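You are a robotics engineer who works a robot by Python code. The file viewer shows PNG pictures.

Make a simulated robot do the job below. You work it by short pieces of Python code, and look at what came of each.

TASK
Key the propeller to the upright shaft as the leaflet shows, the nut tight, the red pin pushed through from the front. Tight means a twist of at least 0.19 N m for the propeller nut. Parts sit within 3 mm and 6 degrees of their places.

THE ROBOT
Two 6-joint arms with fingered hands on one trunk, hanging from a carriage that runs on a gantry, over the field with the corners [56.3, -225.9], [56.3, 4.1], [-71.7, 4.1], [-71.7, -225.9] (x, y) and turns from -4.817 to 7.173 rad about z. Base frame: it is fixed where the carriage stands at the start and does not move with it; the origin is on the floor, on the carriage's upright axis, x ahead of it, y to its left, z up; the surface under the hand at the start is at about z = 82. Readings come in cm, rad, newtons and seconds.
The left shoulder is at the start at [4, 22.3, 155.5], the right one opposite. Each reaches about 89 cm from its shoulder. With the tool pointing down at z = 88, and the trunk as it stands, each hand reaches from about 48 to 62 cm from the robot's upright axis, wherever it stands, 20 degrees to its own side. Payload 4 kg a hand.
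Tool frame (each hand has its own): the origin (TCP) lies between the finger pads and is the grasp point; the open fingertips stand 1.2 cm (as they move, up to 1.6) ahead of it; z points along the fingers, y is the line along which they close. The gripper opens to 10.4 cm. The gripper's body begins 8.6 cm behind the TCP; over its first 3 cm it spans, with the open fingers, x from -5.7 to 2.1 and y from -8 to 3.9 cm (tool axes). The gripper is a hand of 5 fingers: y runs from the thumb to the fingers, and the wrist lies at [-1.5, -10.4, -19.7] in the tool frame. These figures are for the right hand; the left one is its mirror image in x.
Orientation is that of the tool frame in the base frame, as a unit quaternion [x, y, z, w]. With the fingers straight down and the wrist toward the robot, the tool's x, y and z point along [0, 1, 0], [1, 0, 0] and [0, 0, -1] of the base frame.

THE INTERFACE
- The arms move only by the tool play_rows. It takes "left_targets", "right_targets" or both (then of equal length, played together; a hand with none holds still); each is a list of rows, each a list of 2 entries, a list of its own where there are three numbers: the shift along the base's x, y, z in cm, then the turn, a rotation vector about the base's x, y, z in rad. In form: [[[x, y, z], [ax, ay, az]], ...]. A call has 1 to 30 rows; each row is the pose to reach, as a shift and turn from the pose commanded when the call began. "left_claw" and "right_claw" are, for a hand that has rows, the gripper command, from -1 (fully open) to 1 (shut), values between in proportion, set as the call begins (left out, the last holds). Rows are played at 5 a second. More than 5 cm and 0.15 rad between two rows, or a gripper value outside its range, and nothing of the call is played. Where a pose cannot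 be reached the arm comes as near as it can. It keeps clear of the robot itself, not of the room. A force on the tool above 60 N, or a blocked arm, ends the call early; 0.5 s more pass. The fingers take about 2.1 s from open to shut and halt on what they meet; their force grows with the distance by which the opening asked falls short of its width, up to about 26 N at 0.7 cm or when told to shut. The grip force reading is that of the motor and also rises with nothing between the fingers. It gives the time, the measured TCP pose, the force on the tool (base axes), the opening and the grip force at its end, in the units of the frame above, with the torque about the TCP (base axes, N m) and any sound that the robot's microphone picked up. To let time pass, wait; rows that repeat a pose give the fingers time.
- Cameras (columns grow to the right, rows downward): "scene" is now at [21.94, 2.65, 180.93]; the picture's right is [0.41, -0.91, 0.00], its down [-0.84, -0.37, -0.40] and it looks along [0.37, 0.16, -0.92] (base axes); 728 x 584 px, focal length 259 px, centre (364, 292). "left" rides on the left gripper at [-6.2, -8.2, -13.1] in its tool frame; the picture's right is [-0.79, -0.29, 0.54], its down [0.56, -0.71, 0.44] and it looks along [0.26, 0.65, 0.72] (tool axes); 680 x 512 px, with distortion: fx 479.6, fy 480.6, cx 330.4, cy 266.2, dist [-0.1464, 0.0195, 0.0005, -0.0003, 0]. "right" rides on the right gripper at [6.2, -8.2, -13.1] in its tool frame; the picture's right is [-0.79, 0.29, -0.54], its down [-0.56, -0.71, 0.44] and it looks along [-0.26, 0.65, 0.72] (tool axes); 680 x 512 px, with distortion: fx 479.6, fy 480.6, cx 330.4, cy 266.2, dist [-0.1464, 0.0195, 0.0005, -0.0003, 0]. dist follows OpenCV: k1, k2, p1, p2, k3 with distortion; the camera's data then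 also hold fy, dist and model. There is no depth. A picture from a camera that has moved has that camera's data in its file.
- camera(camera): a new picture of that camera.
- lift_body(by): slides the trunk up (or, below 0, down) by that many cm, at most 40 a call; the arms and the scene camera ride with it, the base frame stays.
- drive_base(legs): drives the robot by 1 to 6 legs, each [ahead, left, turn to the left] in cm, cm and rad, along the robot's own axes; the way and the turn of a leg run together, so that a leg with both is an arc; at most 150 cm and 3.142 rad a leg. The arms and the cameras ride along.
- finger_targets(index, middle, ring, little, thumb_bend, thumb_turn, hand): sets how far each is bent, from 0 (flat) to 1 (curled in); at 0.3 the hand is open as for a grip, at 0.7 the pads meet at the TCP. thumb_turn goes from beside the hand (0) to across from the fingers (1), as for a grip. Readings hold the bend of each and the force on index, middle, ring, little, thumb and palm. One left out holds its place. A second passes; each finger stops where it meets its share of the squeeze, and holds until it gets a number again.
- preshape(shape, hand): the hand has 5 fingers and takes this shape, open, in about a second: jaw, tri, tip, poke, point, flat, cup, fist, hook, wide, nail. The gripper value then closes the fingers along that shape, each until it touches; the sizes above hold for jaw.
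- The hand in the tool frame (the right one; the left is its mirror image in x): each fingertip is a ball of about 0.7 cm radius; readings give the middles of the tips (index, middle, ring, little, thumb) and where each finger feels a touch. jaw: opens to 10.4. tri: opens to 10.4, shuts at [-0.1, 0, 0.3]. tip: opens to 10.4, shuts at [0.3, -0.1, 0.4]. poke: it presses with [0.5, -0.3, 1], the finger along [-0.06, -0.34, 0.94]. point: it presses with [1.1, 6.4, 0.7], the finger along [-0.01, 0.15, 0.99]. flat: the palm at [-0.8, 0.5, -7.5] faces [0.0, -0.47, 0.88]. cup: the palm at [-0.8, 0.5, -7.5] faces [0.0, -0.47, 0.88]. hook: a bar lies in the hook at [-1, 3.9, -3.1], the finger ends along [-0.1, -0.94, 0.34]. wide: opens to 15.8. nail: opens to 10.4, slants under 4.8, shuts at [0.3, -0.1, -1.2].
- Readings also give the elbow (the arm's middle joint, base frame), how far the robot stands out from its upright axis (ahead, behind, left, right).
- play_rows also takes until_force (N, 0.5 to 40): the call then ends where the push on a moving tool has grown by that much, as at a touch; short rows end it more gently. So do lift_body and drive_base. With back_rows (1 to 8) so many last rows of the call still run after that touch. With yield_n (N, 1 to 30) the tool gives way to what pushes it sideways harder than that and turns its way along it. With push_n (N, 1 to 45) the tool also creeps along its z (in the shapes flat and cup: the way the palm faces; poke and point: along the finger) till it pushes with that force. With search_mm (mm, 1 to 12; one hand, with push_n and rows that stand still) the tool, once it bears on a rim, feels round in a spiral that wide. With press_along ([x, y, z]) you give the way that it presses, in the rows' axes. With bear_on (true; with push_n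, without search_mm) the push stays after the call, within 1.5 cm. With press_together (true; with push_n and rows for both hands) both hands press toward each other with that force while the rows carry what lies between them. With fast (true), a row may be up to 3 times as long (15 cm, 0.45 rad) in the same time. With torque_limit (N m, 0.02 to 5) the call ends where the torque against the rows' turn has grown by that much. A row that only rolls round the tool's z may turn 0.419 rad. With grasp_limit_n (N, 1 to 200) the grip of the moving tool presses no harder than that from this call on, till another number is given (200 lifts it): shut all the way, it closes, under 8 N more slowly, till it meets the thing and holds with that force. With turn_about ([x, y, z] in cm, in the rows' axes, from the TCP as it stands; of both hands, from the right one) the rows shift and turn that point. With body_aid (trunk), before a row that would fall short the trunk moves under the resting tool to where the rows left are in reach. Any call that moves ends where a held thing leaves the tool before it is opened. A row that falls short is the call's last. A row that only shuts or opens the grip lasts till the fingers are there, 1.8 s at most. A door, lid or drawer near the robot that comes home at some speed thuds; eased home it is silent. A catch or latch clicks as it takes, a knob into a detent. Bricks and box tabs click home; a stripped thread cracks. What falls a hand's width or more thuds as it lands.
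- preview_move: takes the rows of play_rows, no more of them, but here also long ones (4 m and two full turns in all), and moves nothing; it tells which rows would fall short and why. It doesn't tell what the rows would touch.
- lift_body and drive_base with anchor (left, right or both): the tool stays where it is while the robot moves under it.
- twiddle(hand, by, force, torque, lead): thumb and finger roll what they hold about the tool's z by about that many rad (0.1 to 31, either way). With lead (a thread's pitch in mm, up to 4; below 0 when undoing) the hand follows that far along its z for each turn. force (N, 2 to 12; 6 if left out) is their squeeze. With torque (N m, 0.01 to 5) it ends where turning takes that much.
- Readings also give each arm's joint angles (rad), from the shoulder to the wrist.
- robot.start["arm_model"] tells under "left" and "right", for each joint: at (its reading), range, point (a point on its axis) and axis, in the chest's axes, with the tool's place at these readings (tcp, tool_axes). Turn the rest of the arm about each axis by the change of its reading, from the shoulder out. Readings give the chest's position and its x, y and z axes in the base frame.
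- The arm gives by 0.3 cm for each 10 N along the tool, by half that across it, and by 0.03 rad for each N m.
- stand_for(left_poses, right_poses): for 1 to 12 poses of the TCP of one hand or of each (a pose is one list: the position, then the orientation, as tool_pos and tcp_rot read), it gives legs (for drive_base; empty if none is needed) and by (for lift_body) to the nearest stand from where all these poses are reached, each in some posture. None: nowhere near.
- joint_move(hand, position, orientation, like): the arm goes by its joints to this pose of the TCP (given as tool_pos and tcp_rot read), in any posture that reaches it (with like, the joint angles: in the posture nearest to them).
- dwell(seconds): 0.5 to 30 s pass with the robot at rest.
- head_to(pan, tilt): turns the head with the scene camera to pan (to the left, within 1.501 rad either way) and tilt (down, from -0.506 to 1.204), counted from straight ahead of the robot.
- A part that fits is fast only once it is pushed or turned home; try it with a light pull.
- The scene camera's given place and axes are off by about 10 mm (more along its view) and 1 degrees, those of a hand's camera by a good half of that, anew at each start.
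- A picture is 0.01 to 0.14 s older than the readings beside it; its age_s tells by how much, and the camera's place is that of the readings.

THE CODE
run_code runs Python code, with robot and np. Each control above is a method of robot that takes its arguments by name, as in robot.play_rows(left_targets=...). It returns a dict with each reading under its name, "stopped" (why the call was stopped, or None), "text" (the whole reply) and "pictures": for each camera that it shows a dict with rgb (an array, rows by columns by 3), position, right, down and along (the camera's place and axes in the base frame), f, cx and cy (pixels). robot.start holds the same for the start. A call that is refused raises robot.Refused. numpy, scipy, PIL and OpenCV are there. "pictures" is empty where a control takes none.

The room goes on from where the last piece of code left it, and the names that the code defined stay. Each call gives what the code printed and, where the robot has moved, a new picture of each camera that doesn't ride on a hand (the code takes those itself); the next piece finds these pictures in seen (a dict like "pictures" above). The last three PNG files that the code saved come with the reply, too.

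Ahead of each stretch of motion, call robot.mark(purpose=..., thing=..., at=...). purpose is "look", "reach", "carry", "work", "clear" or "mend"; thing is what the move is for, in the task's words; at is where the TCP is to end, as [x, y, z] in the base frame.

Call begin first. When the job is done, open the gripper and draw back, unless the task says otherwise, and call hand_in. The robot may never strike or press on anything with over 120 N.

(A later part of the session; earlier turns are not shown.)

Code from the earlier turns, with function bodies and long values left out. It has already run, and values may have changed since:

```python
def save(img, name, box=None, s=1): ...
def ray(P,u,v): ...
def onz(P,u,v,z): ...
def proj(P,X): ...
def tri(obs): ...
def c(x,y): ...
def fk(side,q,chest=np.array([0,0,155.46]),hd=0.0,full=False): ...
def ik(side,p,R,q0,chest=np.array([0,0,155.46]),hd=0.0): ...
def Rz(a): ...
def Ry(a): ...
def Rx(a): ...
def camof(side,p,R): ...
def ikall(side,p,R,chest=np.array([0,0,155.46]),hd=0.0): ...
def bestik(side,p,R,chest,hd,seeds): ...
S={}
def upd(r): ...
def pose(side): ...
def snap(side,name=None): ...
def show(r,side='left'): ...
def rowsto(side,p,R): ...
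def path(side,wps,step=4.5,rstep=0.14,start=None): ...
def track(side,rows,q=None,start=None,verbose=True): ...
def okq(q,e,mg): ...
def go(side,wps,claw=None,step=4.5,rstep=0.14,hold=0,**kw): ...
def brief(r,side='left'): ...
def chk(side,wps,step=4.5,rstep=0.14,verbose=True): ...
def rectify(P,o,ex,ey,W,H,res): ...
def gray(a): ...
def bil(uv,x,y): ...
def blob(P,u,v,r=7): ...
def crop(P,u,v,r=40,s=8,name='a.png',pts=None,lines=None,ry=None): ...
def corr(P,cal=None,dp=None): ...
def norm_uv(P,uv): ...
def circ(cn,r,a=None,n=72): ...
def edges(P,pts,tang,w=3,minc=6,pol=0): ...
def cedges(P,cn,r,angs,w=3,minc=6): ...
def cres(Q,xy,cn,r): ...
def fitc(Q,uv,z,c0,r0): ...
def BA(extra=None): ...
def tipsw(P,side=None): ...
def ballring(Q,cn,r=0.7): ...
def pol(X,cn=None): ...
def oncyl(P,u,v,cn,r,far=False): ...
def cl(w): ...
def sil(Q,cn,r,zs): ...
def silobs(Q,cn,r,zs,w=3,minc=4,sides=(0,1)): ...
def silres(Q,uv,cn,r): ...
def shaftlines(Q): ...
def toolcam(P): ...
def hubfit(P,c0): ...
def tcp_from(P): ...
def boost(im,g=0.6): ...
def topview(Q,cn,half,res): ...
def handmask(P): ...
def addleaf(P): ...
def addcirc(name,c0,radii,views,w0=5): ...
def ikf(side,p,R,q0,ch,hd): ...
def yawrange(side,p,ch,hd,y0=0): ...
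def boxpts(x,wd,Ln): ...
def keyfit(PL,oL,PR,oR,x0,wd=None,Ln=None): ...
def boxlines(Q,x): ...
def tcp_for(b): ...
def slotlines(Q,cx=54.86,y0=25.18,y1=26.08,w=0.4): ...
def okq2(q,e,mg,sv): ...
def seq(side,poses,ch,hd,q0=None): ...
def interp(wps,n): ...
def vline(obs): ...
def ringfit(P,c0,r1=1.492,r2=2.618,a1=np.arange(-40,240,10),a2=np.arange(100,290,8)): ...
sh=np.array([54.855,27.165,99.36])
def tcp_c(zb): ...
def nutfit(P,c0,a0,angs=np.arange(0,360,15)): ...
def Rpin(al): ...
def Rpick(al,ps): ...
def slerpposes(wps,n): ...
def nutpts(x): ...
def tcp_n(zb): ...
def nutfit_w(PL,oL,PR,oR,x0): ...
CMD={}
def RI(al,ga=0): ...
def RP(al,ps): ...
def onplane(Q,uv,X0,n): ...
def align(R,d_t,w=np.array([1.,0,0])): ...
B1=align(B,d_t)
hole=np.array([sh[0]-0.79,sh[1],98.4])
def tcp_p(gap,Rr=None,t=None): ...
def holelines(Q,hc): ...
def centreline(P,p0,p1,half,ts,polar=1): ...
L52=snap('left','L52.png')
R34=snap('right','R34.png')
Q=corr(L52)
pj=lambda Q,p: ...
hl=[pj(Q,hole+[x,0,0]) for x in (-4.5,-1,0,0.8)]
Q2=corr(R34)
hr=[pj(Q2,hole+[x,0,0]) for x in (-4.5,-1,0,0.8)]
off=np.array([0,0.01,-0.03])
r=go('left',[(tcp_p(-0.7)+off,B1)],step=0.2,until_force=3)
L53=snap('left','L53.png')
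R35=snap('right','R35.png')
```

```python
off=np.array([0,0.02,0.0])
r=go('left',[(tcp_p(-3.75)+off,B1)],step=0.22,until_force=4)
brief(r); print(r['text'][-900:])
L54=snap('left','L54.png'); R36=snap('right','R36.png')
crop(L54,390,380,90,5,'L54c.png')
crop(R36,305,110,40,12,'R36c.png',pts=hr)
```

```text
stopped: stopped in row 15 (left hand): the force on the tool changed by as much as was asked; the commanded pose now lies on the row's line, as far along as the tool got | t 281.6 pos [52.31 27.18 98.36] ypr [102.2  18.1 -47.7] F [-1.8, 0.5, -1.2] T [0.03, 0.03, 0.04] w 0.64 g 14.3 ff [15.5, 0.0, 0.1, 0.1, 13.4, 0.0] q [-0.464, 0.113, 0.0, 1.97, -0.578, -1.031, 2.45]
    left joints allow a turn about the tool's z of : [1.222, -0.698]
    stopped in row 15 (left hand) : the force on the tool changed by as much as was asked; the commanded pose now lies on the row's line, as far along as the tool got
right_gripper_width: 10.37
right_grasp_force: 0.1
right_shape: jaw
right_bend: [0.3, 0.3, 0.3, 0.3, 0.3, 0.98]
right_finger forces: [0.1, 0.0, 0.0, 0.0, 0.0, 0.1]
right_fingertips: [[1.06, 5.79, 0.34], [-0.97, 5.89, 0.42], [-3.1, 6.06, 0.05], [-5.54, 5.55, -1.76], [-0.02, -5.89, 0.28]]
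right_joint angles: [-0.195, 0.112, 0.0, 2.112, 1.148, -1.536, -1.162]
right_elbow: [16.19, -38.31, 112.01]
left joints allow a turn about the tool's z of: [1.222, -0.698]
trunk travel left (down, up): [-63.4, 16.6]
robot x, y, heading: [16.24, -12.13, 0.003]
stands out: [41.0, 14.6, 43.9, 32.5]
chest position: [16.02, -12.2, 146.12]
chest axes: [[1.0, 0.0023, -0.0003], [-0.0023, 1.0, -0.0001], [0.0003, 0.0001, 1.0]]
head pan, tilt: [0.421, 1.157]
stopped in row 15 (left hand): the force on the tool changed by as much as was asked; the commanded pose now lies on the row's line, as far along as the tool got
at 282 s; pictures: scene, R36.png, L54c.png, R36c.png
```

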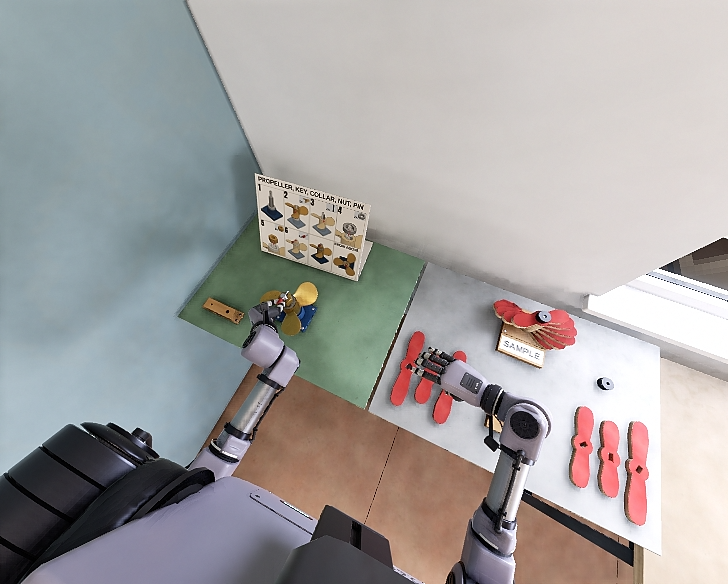

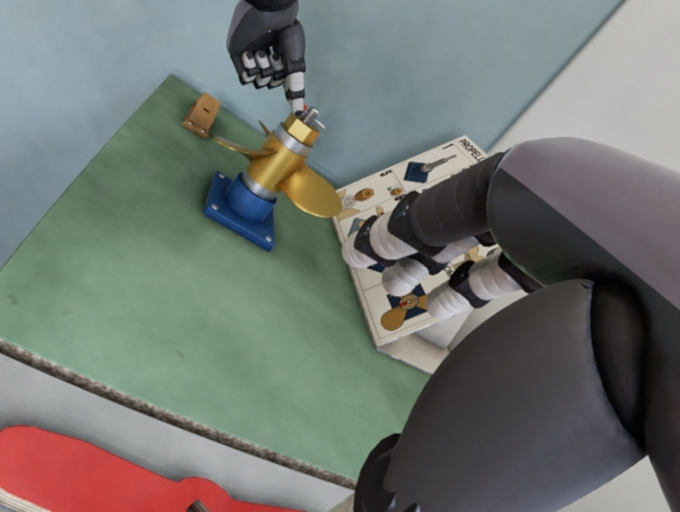

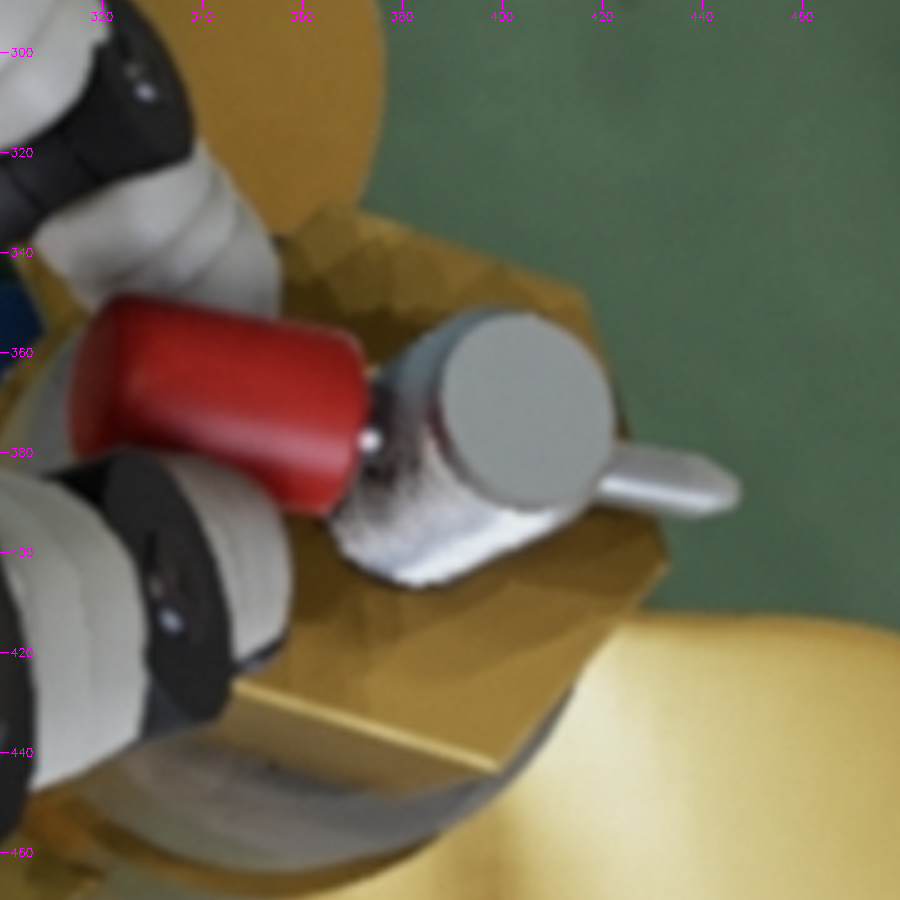

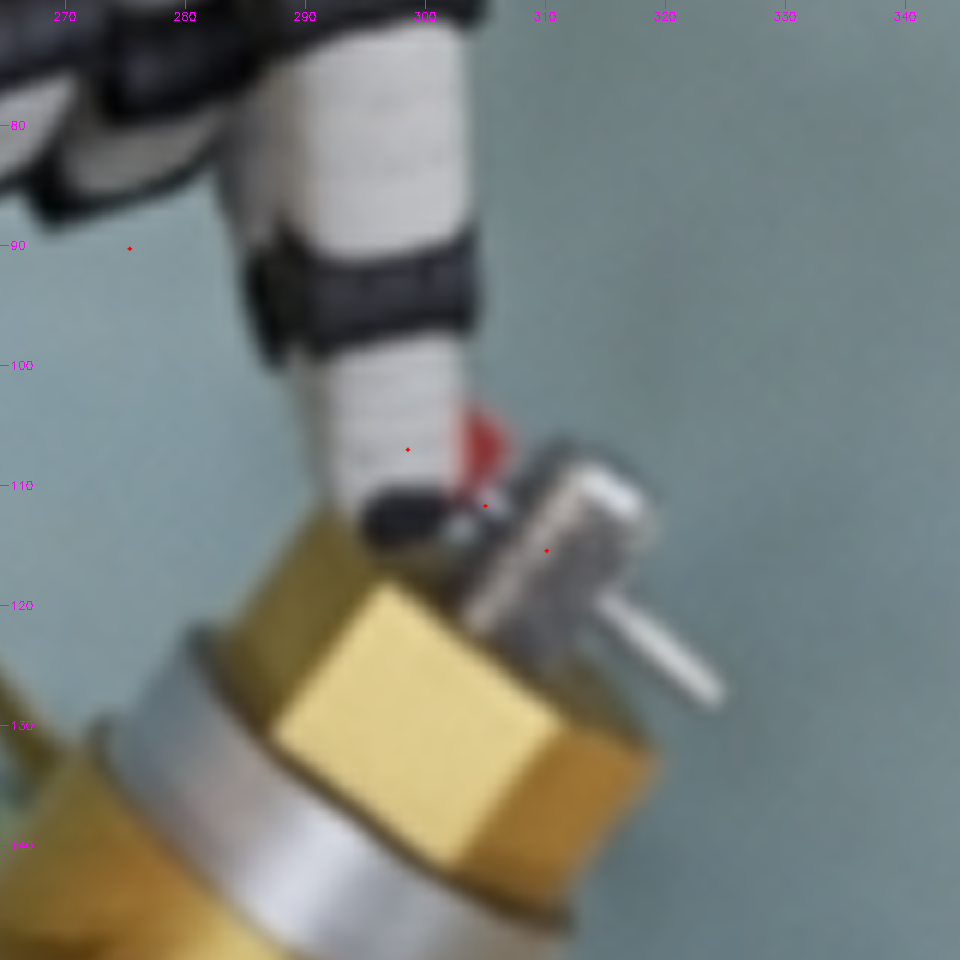

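```python
print(S['left_fingertips'],S['left_touch'])
rows=[[[0.05,0,-0.12],[0,0,0]],[[0.15,0,-0.16],[0,0,0]]]+[[[x,0,-0.16],[0,0,0]] for x in (0.27,0.39,0.5,0.6,0.7)]
r=upd(robot.play_rows(left_targets=rows,until_force=6)); CMD['left']=None
brief(r); print(S['left_fingertips'],S['left_touch'])
L55=snap('left','L55.png'); R37=snap('right','R37.png')
crop(L55,385,380,90,5,'L55c.png')
crop(R37,305,110,40,12,'R37c.png',pts=hr)
```

```text
[[-0.65, 0.93, 0.35], [0.99, -0.24, -5.93], [2.66, -0.51, -6.61], [4.29, -0.73, -7.01], [0.06, -1.1, 0.2]] [[-0.62, 0.62, 0.44], None, None, None, [-0.18, -0.68, 0.25]]
stopped: stopped in row 4 (left hand): the force on the tool changed by as much as was asked; the commanded pose now lies on the row's line, as far along as the tool got | t 283.0 pos [52.32 27.22 98.31] ypr [102.3  18.  -47.4] F [-2.5, 0.1, 0.0] T [0.04, 0.04, 0.08] w 0.64 g 17.8 ff [18.6, 0.0, 0.0, 0.1, 15.7, 0.0] q [-0.461, 0.113, 0.0, 1.969, -0.581, -1.033, 2.452]
    left joints allow a turn about the tool's z of : [1.222, -0.698]
    stopped in row 4 (left hand) : the force on the tool changed by as much as was asked; the commanded pose now lies on the row's line, as far along as the tool got
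[[-0.65, 0.93, 0.35], [0.99, -0.24, -5.93], [2.78, -0.37, -6.64], [4.32, -0.61, -6.99], [0.06, -1.1, 0.2]] [[-0.53, 0.71, 0.56], None, None, None, [-0.2, -0.64, 0.28]]
at 283 s; pictures: scene, R37.png, L55c.png, R37c.png
```

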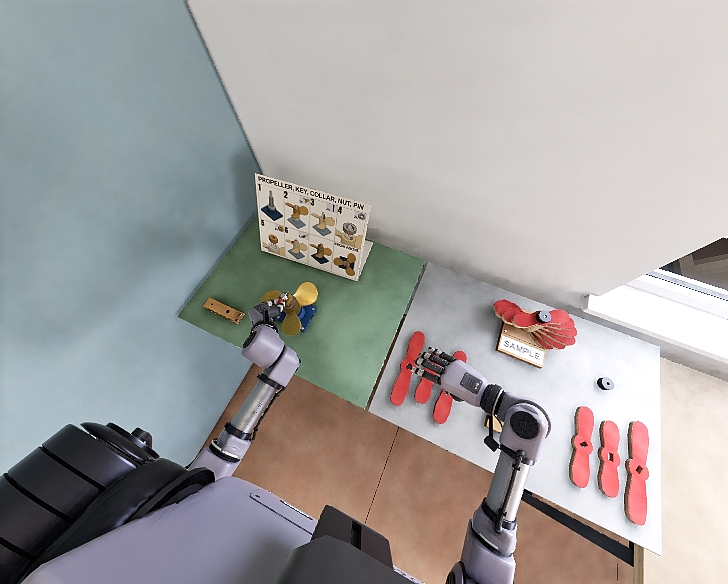

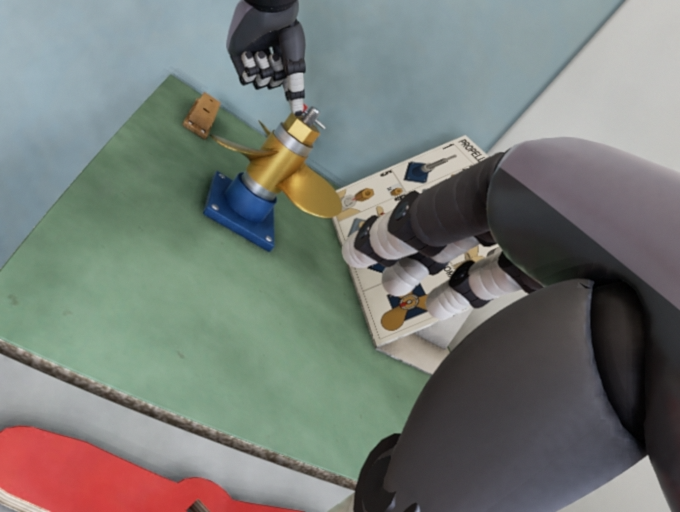

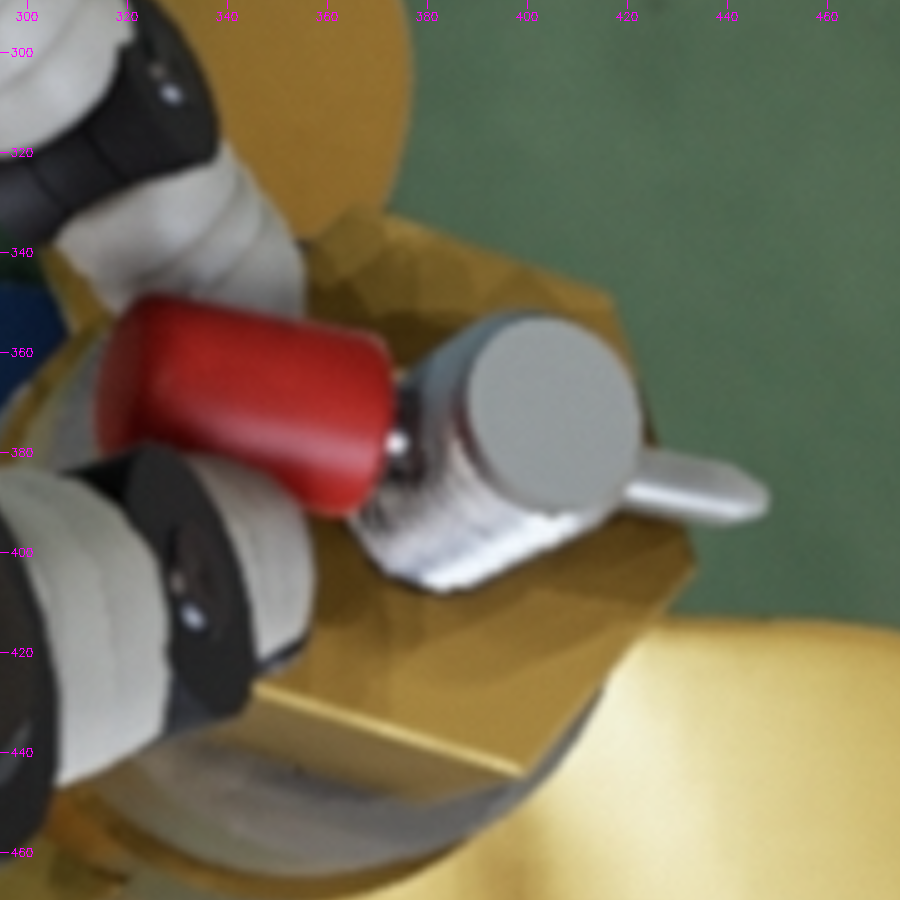

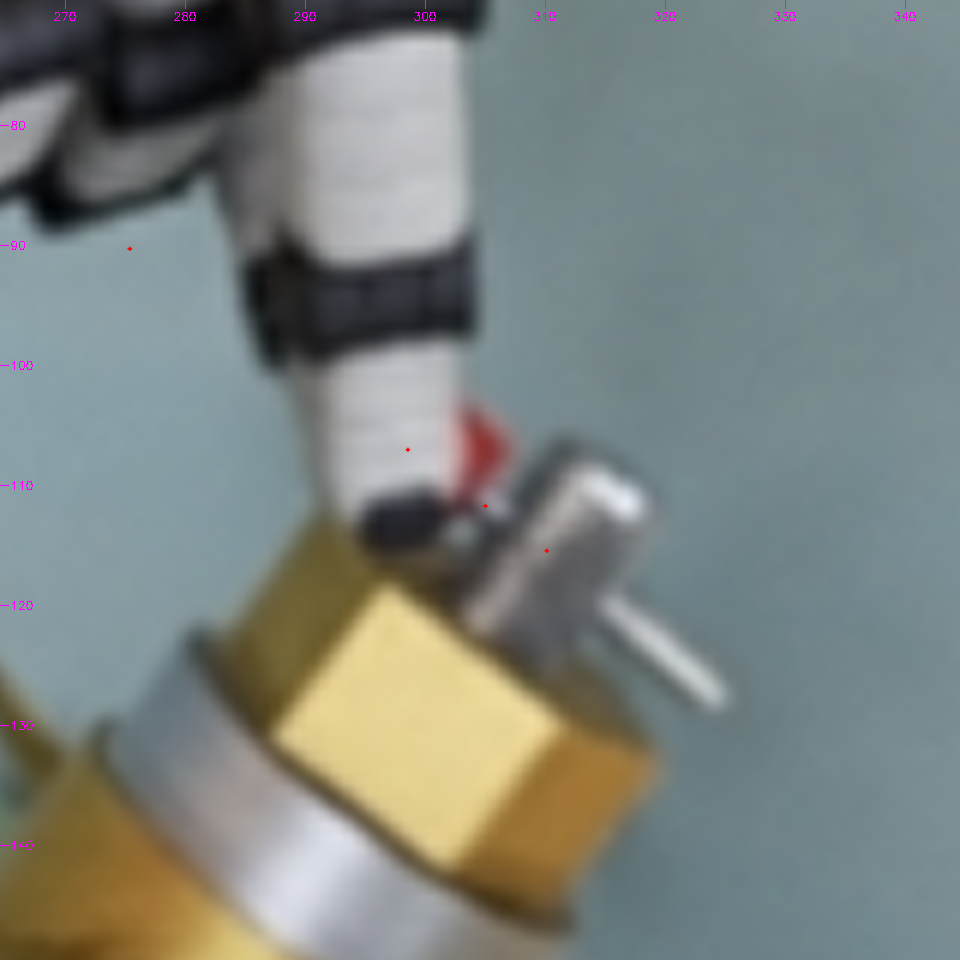

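```python
Q=corr(L55); Q2=corr(R37)
hl=[pj(Q,hole+[x,0,0]) for x in (-2.2,-0.4,0,0.79,1.58,3.1)]
top=[pj(Q,np.r_[sh[:2],99.4]+0.72*np.array([np.cos(a),np.sin(a),0])) for a in np.linspace(0,2*np.pi,25)]
crop(L55,382,378,75,7,'L55c.png',pts=hl,lines=[top],ry=45)
print(np.round(hl,1))
hr2=[pj(Q2,hole+[x,0,0]) for x in (-0.4,0,1.58,3.1)]
print(np.round(hr2,1))
p,R=pose('left')
for t in S['left_fingertips']: print(p+R@np.array(t))
for t in S['left_touch']:
    if t is not None: print('touch',p+R@np.array(t))
```

```text
[[314.7 377.6]
 [363.5 381.6]
 [374.  382.4]
 [394.2 383.9]
 [413.8 385.4]
 [449.9 387.8]]
[[302.6 110.2]
 [305.2 112.1]
 [315.3 119.4]
 [324.8 126.3]]
[52.798 28.305 98.253]
[ 47.231  26.92  101.507]
[ 45.618  26.178 100.75 ]
[44.455 25.408 99.971]
[52.658 26.166 98.479]
touch [52.929 28.047 98.101]
touch [52.786 26.685 98.468]
at 283 s; pictures: L55c.png
```

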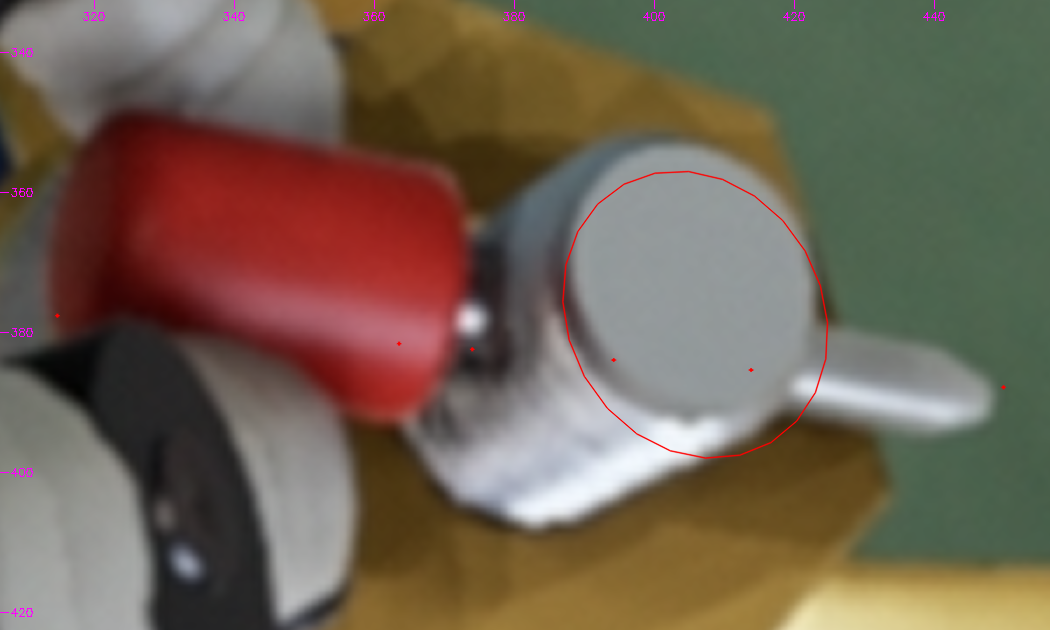

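```python
B2=Rz(5)@B1
p0,R0=pose('left')
pb=np.array([50.35,27.12,98.38])
robot.mark(purpose='work',thing='red pin',at=list(map(float,pb)))
wps=[(p0,R0),(p0+[0,0,0.08],R0),(p0+[-0.3,0,0.14],R0),(p0+[-1.0,-0.04,0.14],Rz(2)@B1),(pb,B2)]
r=go('left',wps,claw=cl(1.8),step=1.0,grasp_limit_n=8)
brief(r); print(S['left_fingertips'],S['left_touch'])
L56=snap('left','L56.png'); R38=snap('right','R38.png')
crop(L56,410,380,110,4,'L56c.png',ry=80)
crop(R38,305,110,40,12,'R38c.png',pts=hr2)
```

```text
stopped: None | t 285.3 pos [50.33 27.07 98.38] ypr [107.3  19.  -47.7] F [-0.6, 0.5, 0.4] T [0.01, -0.01, 0.0] w 1.65 g 0.0 ff [0.1, 0.1, 0.0, 0.0, 0.0, 0.1] q [-0.496, 0.073, 0.0, 1.991, -0.637, -1.068, 2.529]
    left joints allow a turn about the tool's z of : [1.396, -0.698]
[[-0.71, 1.61, 0.39], [1.11, -0.4, -4.71], [2.55, -0.74, -5.59], [4.26, -0.94, -6.22], [0.04, -1.71, 0.26]] [[-0.53, 0.71, 0.56], None, None, None, [-0.2, -0.64, 0.28]]
at 285 s; pictures: scene, R38.png, L56c.png, R38c.png
```

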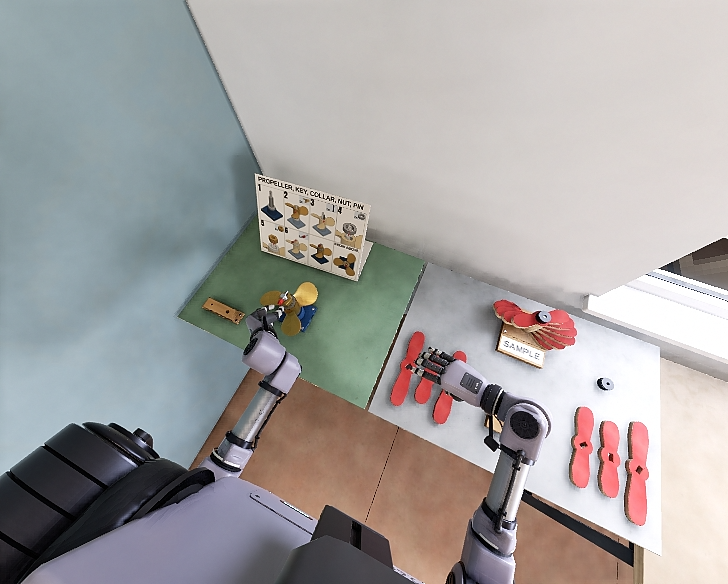

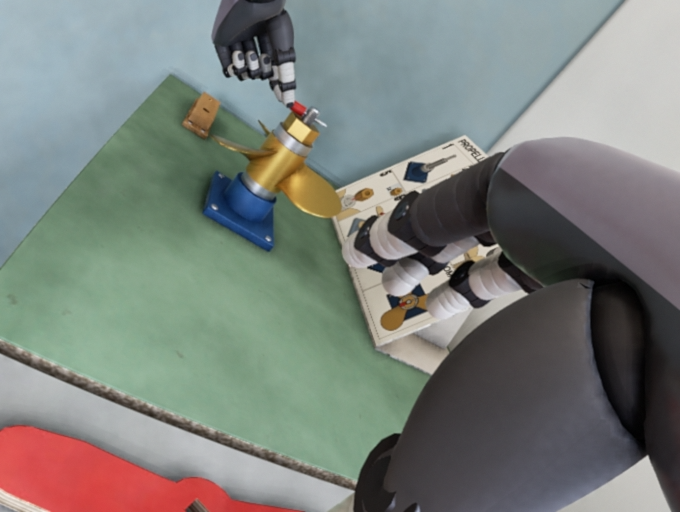

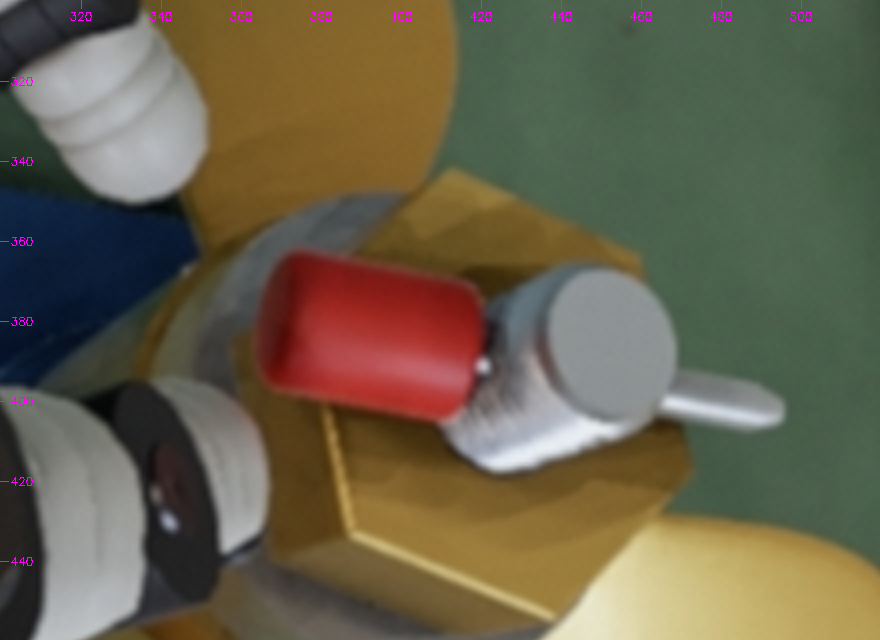

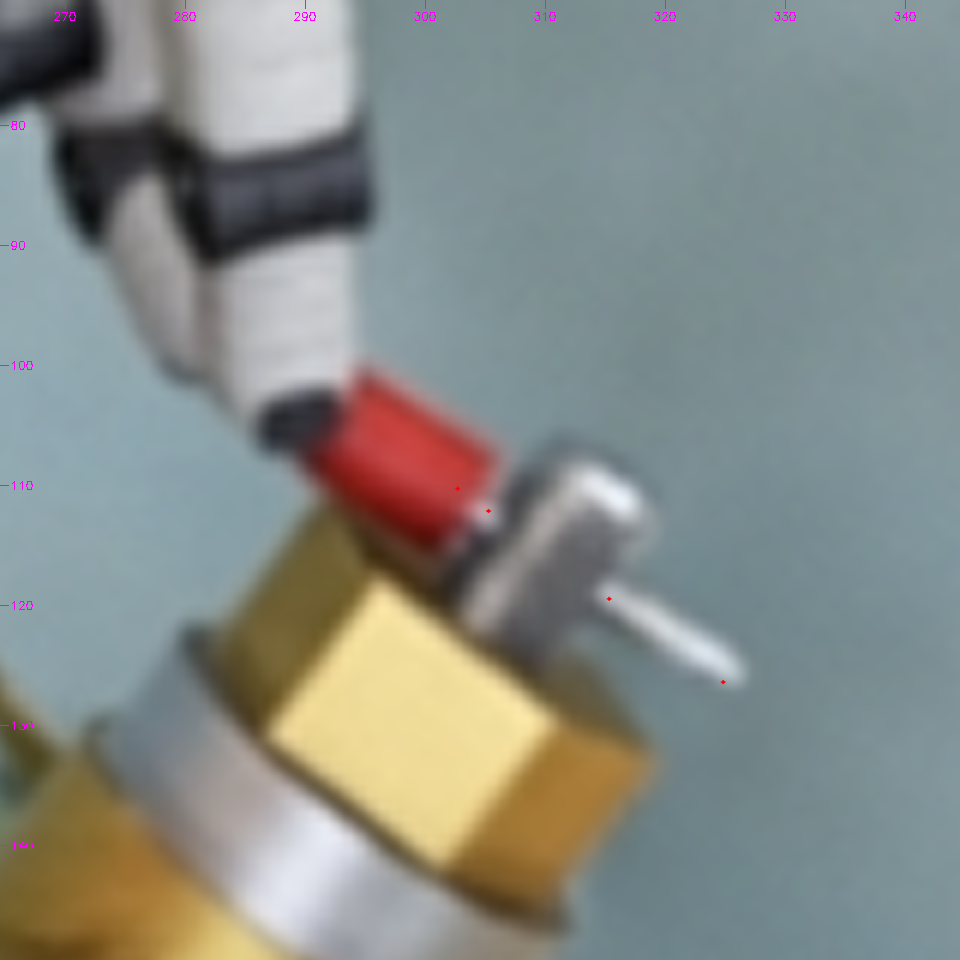

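```python
Q=corr(L56)
hl=[pj(Q,hole+[x,0,0]) for x in (-2.2,-0.4,0,0.79,1.58,3.1)]
top=[pj(Q,np.r_[sh[:2],99.4]+0.68*np.array([np.cos(a),np.sin(a),0])) for a in np.linspace(0,2*np.pi,25)]
p,R=pose('left')
cls=[p+R@np.array(t) for t in ([-0.6,0.7,0.4],[0,-0.8,0.3])]
print(cls, np.round(hl,1), np.mean(top[:-1],0))
crop(L56,420,385,85,6,'L56c.png',pts=hl+[pj(Q,c) for c in cls],lines=[top],ry=50)
Q2=corr(R38)
print(tri([(Q,496,402.7),(Q2,326.3,125.9)]))
```

```text
[array([50.784, 27.965, 98.317]), array([50.787, 26.351, 98.449])] [[363.9 382.1]
 [409.4 389.9]
 [419.1 391.6]
 [437.9 394.7]
 [456.2 397.6]
 [489.9 402.9]] [451.632 389.081]
(array([57.197, 27.134, 98.671]), [array([-1.3, -0.2]), array([0.3, 0. ])])
at 285 s; pictures: L56c.png
```

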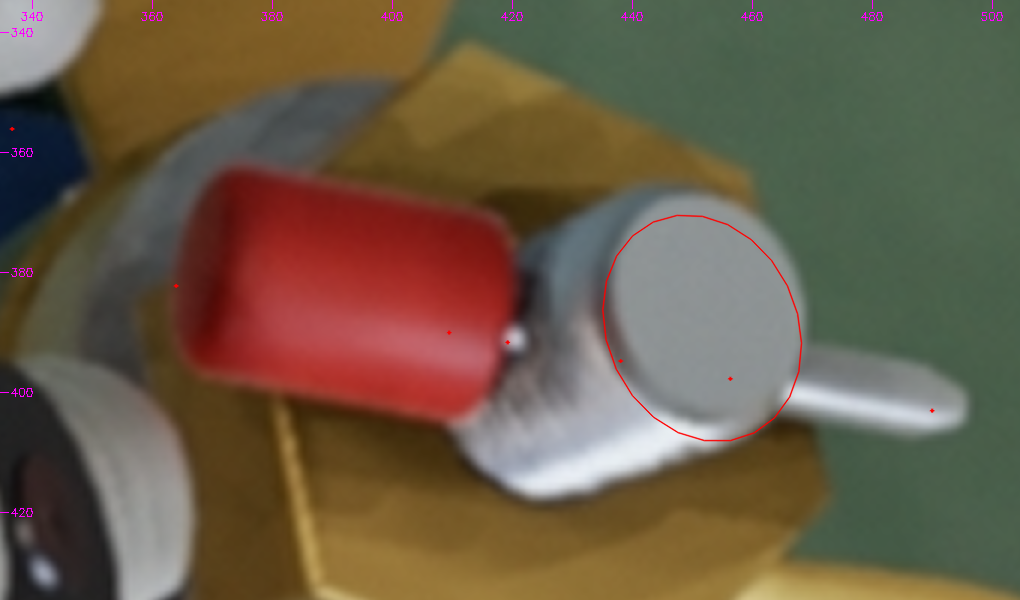

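```python
robot.mark(purpose='work',thing='red pin',at=[51.2,27.2,98.3])
rows=[[[0,0.08,-0.05],[0,0,0]],[[0.03,0.12,-0.08],[0,0,0]],[[0.1,0.12,-0.08],[0,0,0]]]+[[[float(x),0.12,-0.08],[0,0,0]] for x in np.arange(0.25,1.65,0.15)]
r=upd(robot.play_rows(left_targets=rows,left_claw=1,until_force=6)); CMD['left']=None
brief(r); print(S['left_fingertips'],S['left_touch'])
L57=snap('left','L57.png'); R39=snap('right','R39.png')
crop(L57,405,380,110,4,'L57c.png',ry=80)
crop(R39,305,110,40,12,'R39c.png',pts=hr2)
```

```text
stopped: stopped in row 13 (left hand): the force on the tool changed by as much as was asked; the commanded pose now lies on the row's line, as far along as the tool got | t 288.8 pos [51.25 27.29 98.14] ypr [107.5  18.7 -47.6] F [-3.6, 0.2, 0.8] T [-0.01, -0.05, 0.0] w 0.0 g 7.8 ff [0.0, 0.0, 0.0, 0.1, 0.0, 0.0] q [-0.464, 0.075, 0.0, 1.969, -0.634, -1.077, 2.522]
    left joints allow a turn about the tool's z of : [1.396, -0.698]
    stopped in row 13 (left hand) : the force on the tool changed by as much as was asked; the commanded pose now lies on the row's line, as far along as the tool got
[[-0.6, 0.37, 0.42], [1.0, -0.14, -5.99], [2.65, -0.37, -6.56], [4.25, -0.75, -7.1], [0.22, -0.33, 0.27]] [[-0.53, 0.71, 0.56], None, None, None, [-0.2, -0.64, 0.28]]
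at 289 s; pictures: scene, R39.png, L57c.png, R39c.png
```

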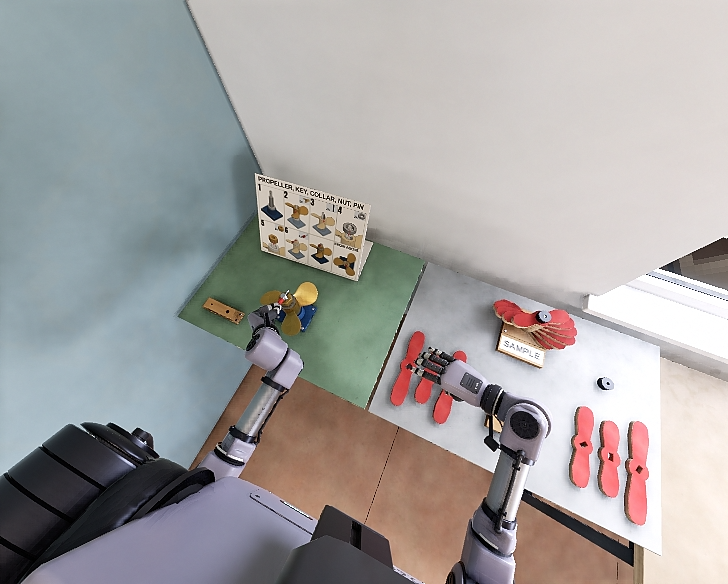

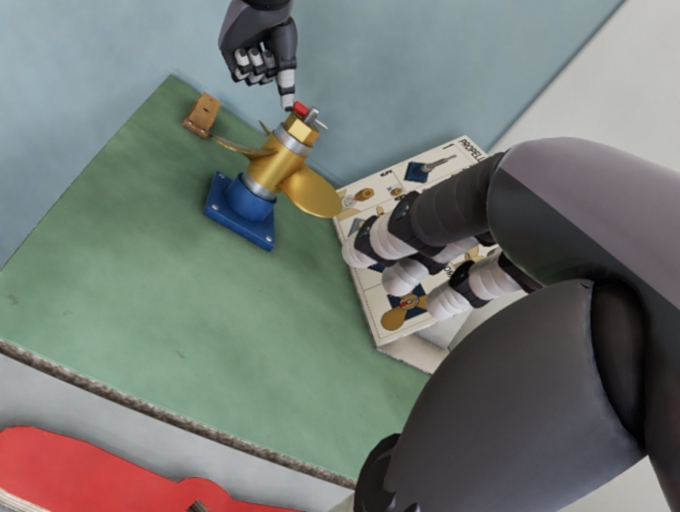

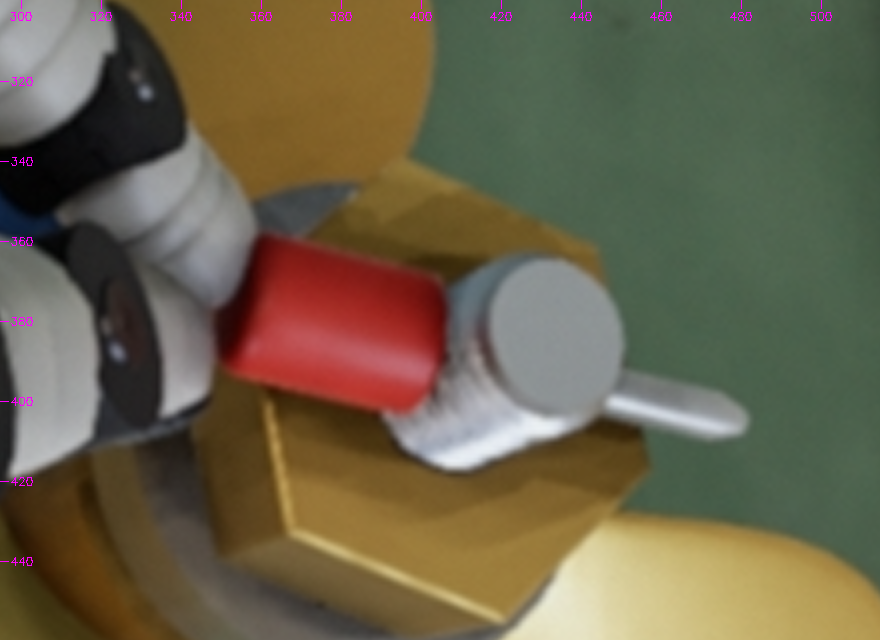

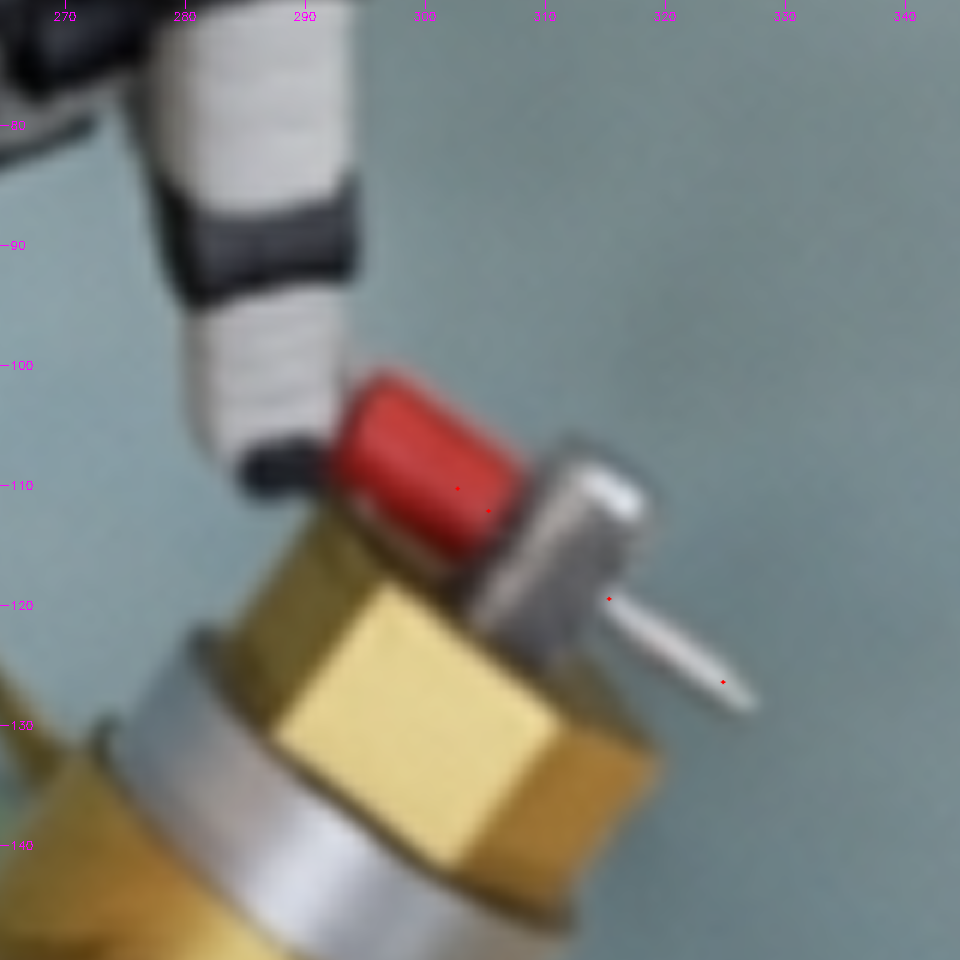

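```python
p0,R0=pose('left')
pc=np.array([45.5,27.5,105.0])
print(chk('left',[(p0+[-2.2,0,0.6],B2),(pc,B2)]))
robot.mark(purpose='clear',thing='red pin',at=list(map(float,pc)))
r=go('left',[(p0+[-0.5,0,0.03],B2),(p0+[-1.4,0,0.3],B2),(p0+[-2.5,0.05,1.2],B2)],step=1.5)
brief(r)
L58=snap('left','L58.png'); R40=snap('right','R40.png')
crop(L58,440,390,110,4,'L58c.png',ry=80)
crop(R40,305,110,40,12,'R40c.png',pts=hr2)
```

```text
[49.  27.3 98.7] [-0.54  0.09  0.    2.03 -0.64 -1.07  2.54] 0.0 0.47
    [ 47.3  27.4 101.9] [-0.6   0.1   0.    2.16 -0.61 -1.14  2.5 ] 0.0 0.35
    [ 45.5  27.5 105. ] [-0.66  0.13  0.    2.29 -0.59 -1.2   2.48] 0.0 0.22
3 every row is in reach
None
stopped: None | t 289.8 pos [49.02 27.12 99.28] ypr [107.5  18.9 -47.7] F [-0.3, -0.1, 0.2] T [-0.03, 0.01, 0.03] w 0.0 g 8.2 ff [0.0, 0.0, 0.0, 0.1, 0.1, 0.0] q [-0.541, 0.084, 0.0, 2.051, -0.628, -1.084, 2.527]
    left joints allow a turn about the tool's z of : [1.396, -0.698]
at 290 s; pictures: scene, R40.png, L58c.png, R40c.png
```

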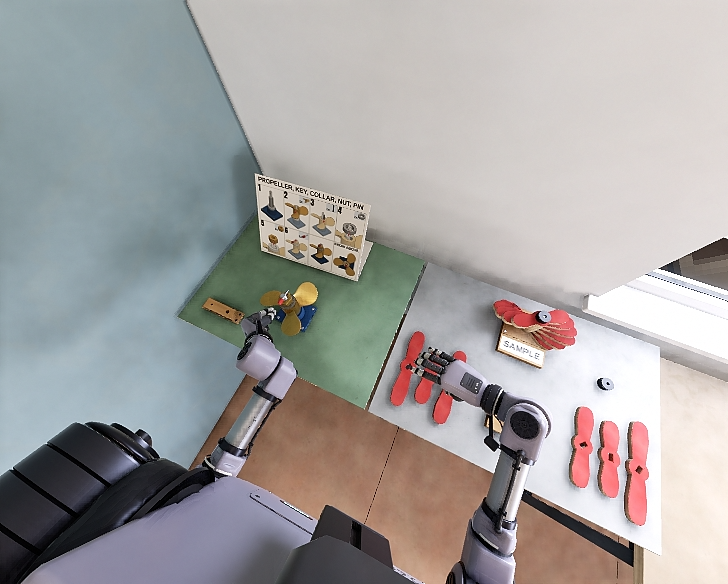

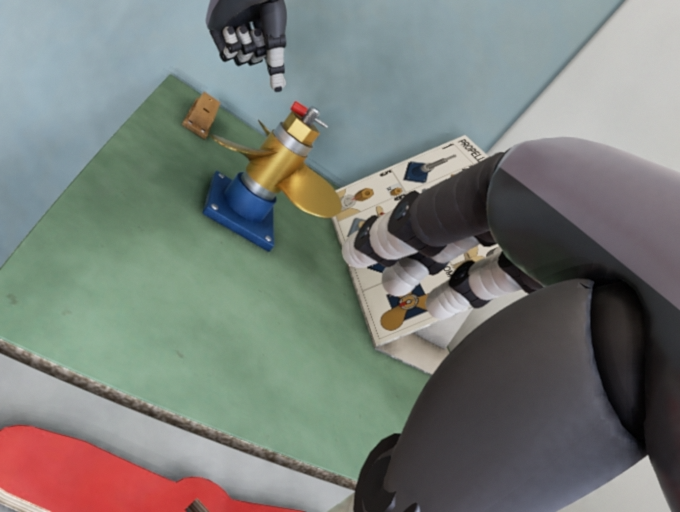

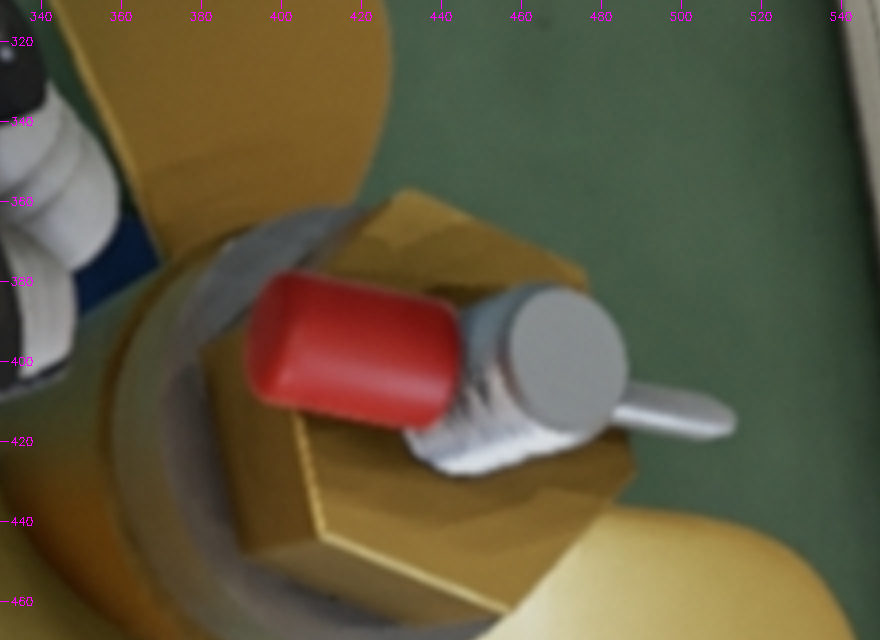

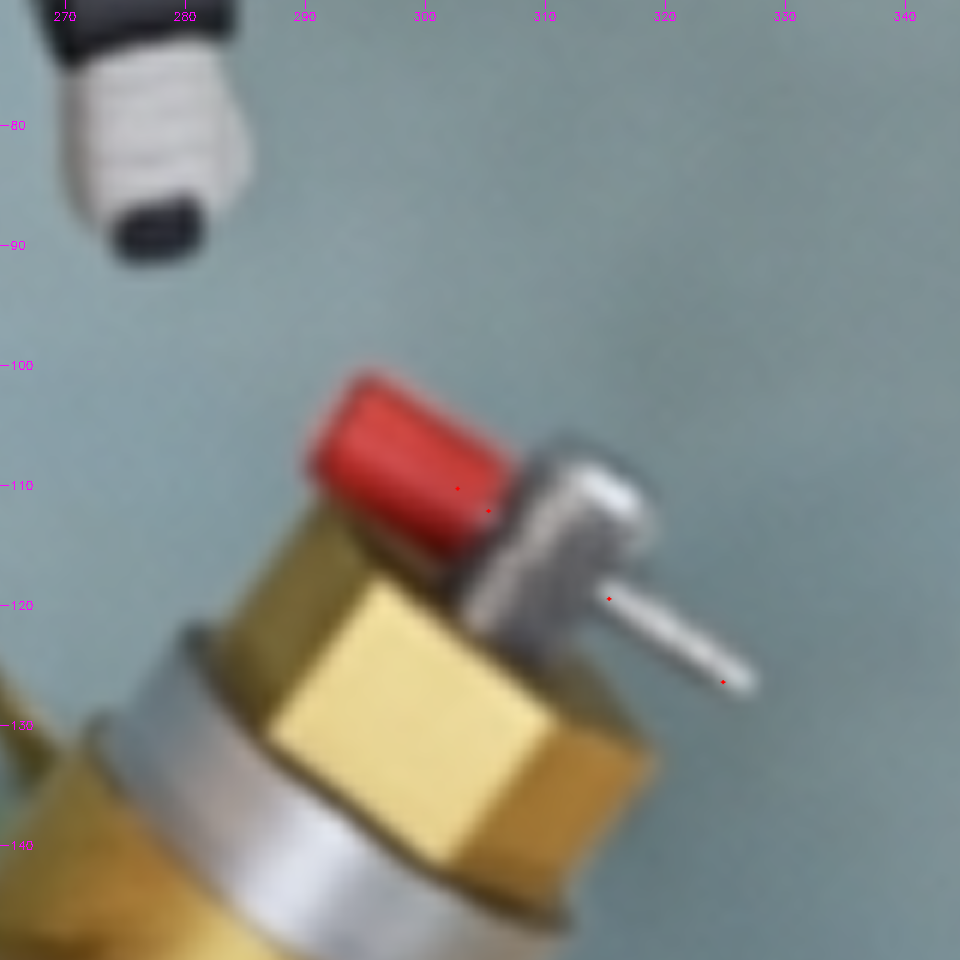

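```python
pc=np.array([46.0,27.3,108.0])
print(chk('left',[(pc,B2)]))
robot.mark(purpose='clear',thing='red pin',at=list(map(float,pc)))
r=go('left',[(pc,B2)],claw=-1,step=1.2,grasp_limit_n=200)
brief(r)
L59=snap('left','L59.png'); R41=snap('right','R41.png')
crop(R41,280,150,80,6,'R41c.png')
```

```text
[ 47.8  27.3 102.2] [-0.58  0.1   0.    2.17 -0.6  -1.15  2.49] 0.0 0.35
    [ 46.9  27.3 105.1] [-0.61  0.11  0.    2.27 -0.58 -1.23  2.44] 0.0 0.24
    [ 46.   27.3 108. ] [-0.63  0.13  0.    2.38 -0.56 -1.3   2.41] 0.0 0.14
3 every row is in reach
None
stopped: None | t 291.7 pos [ 46.31  27.29 107.97] ypr [107.5  18.9 -47.7] F [0.0, -0.1, 0.0] T [0.0, -0.06, -0.01] w 9.87 g 0.0 ff [0.0, 0.0, 0.1, 0.1, 0.1, 0.0] q [-0.618, 0.117, 0.0, 2.377, -0.56, -1.307, 2.4]
    left joints allow a turn about the tool's z of : [2.269, -0.524]
at 292 s; pictures: scene, L59.png, R41.png, R41c.png
```

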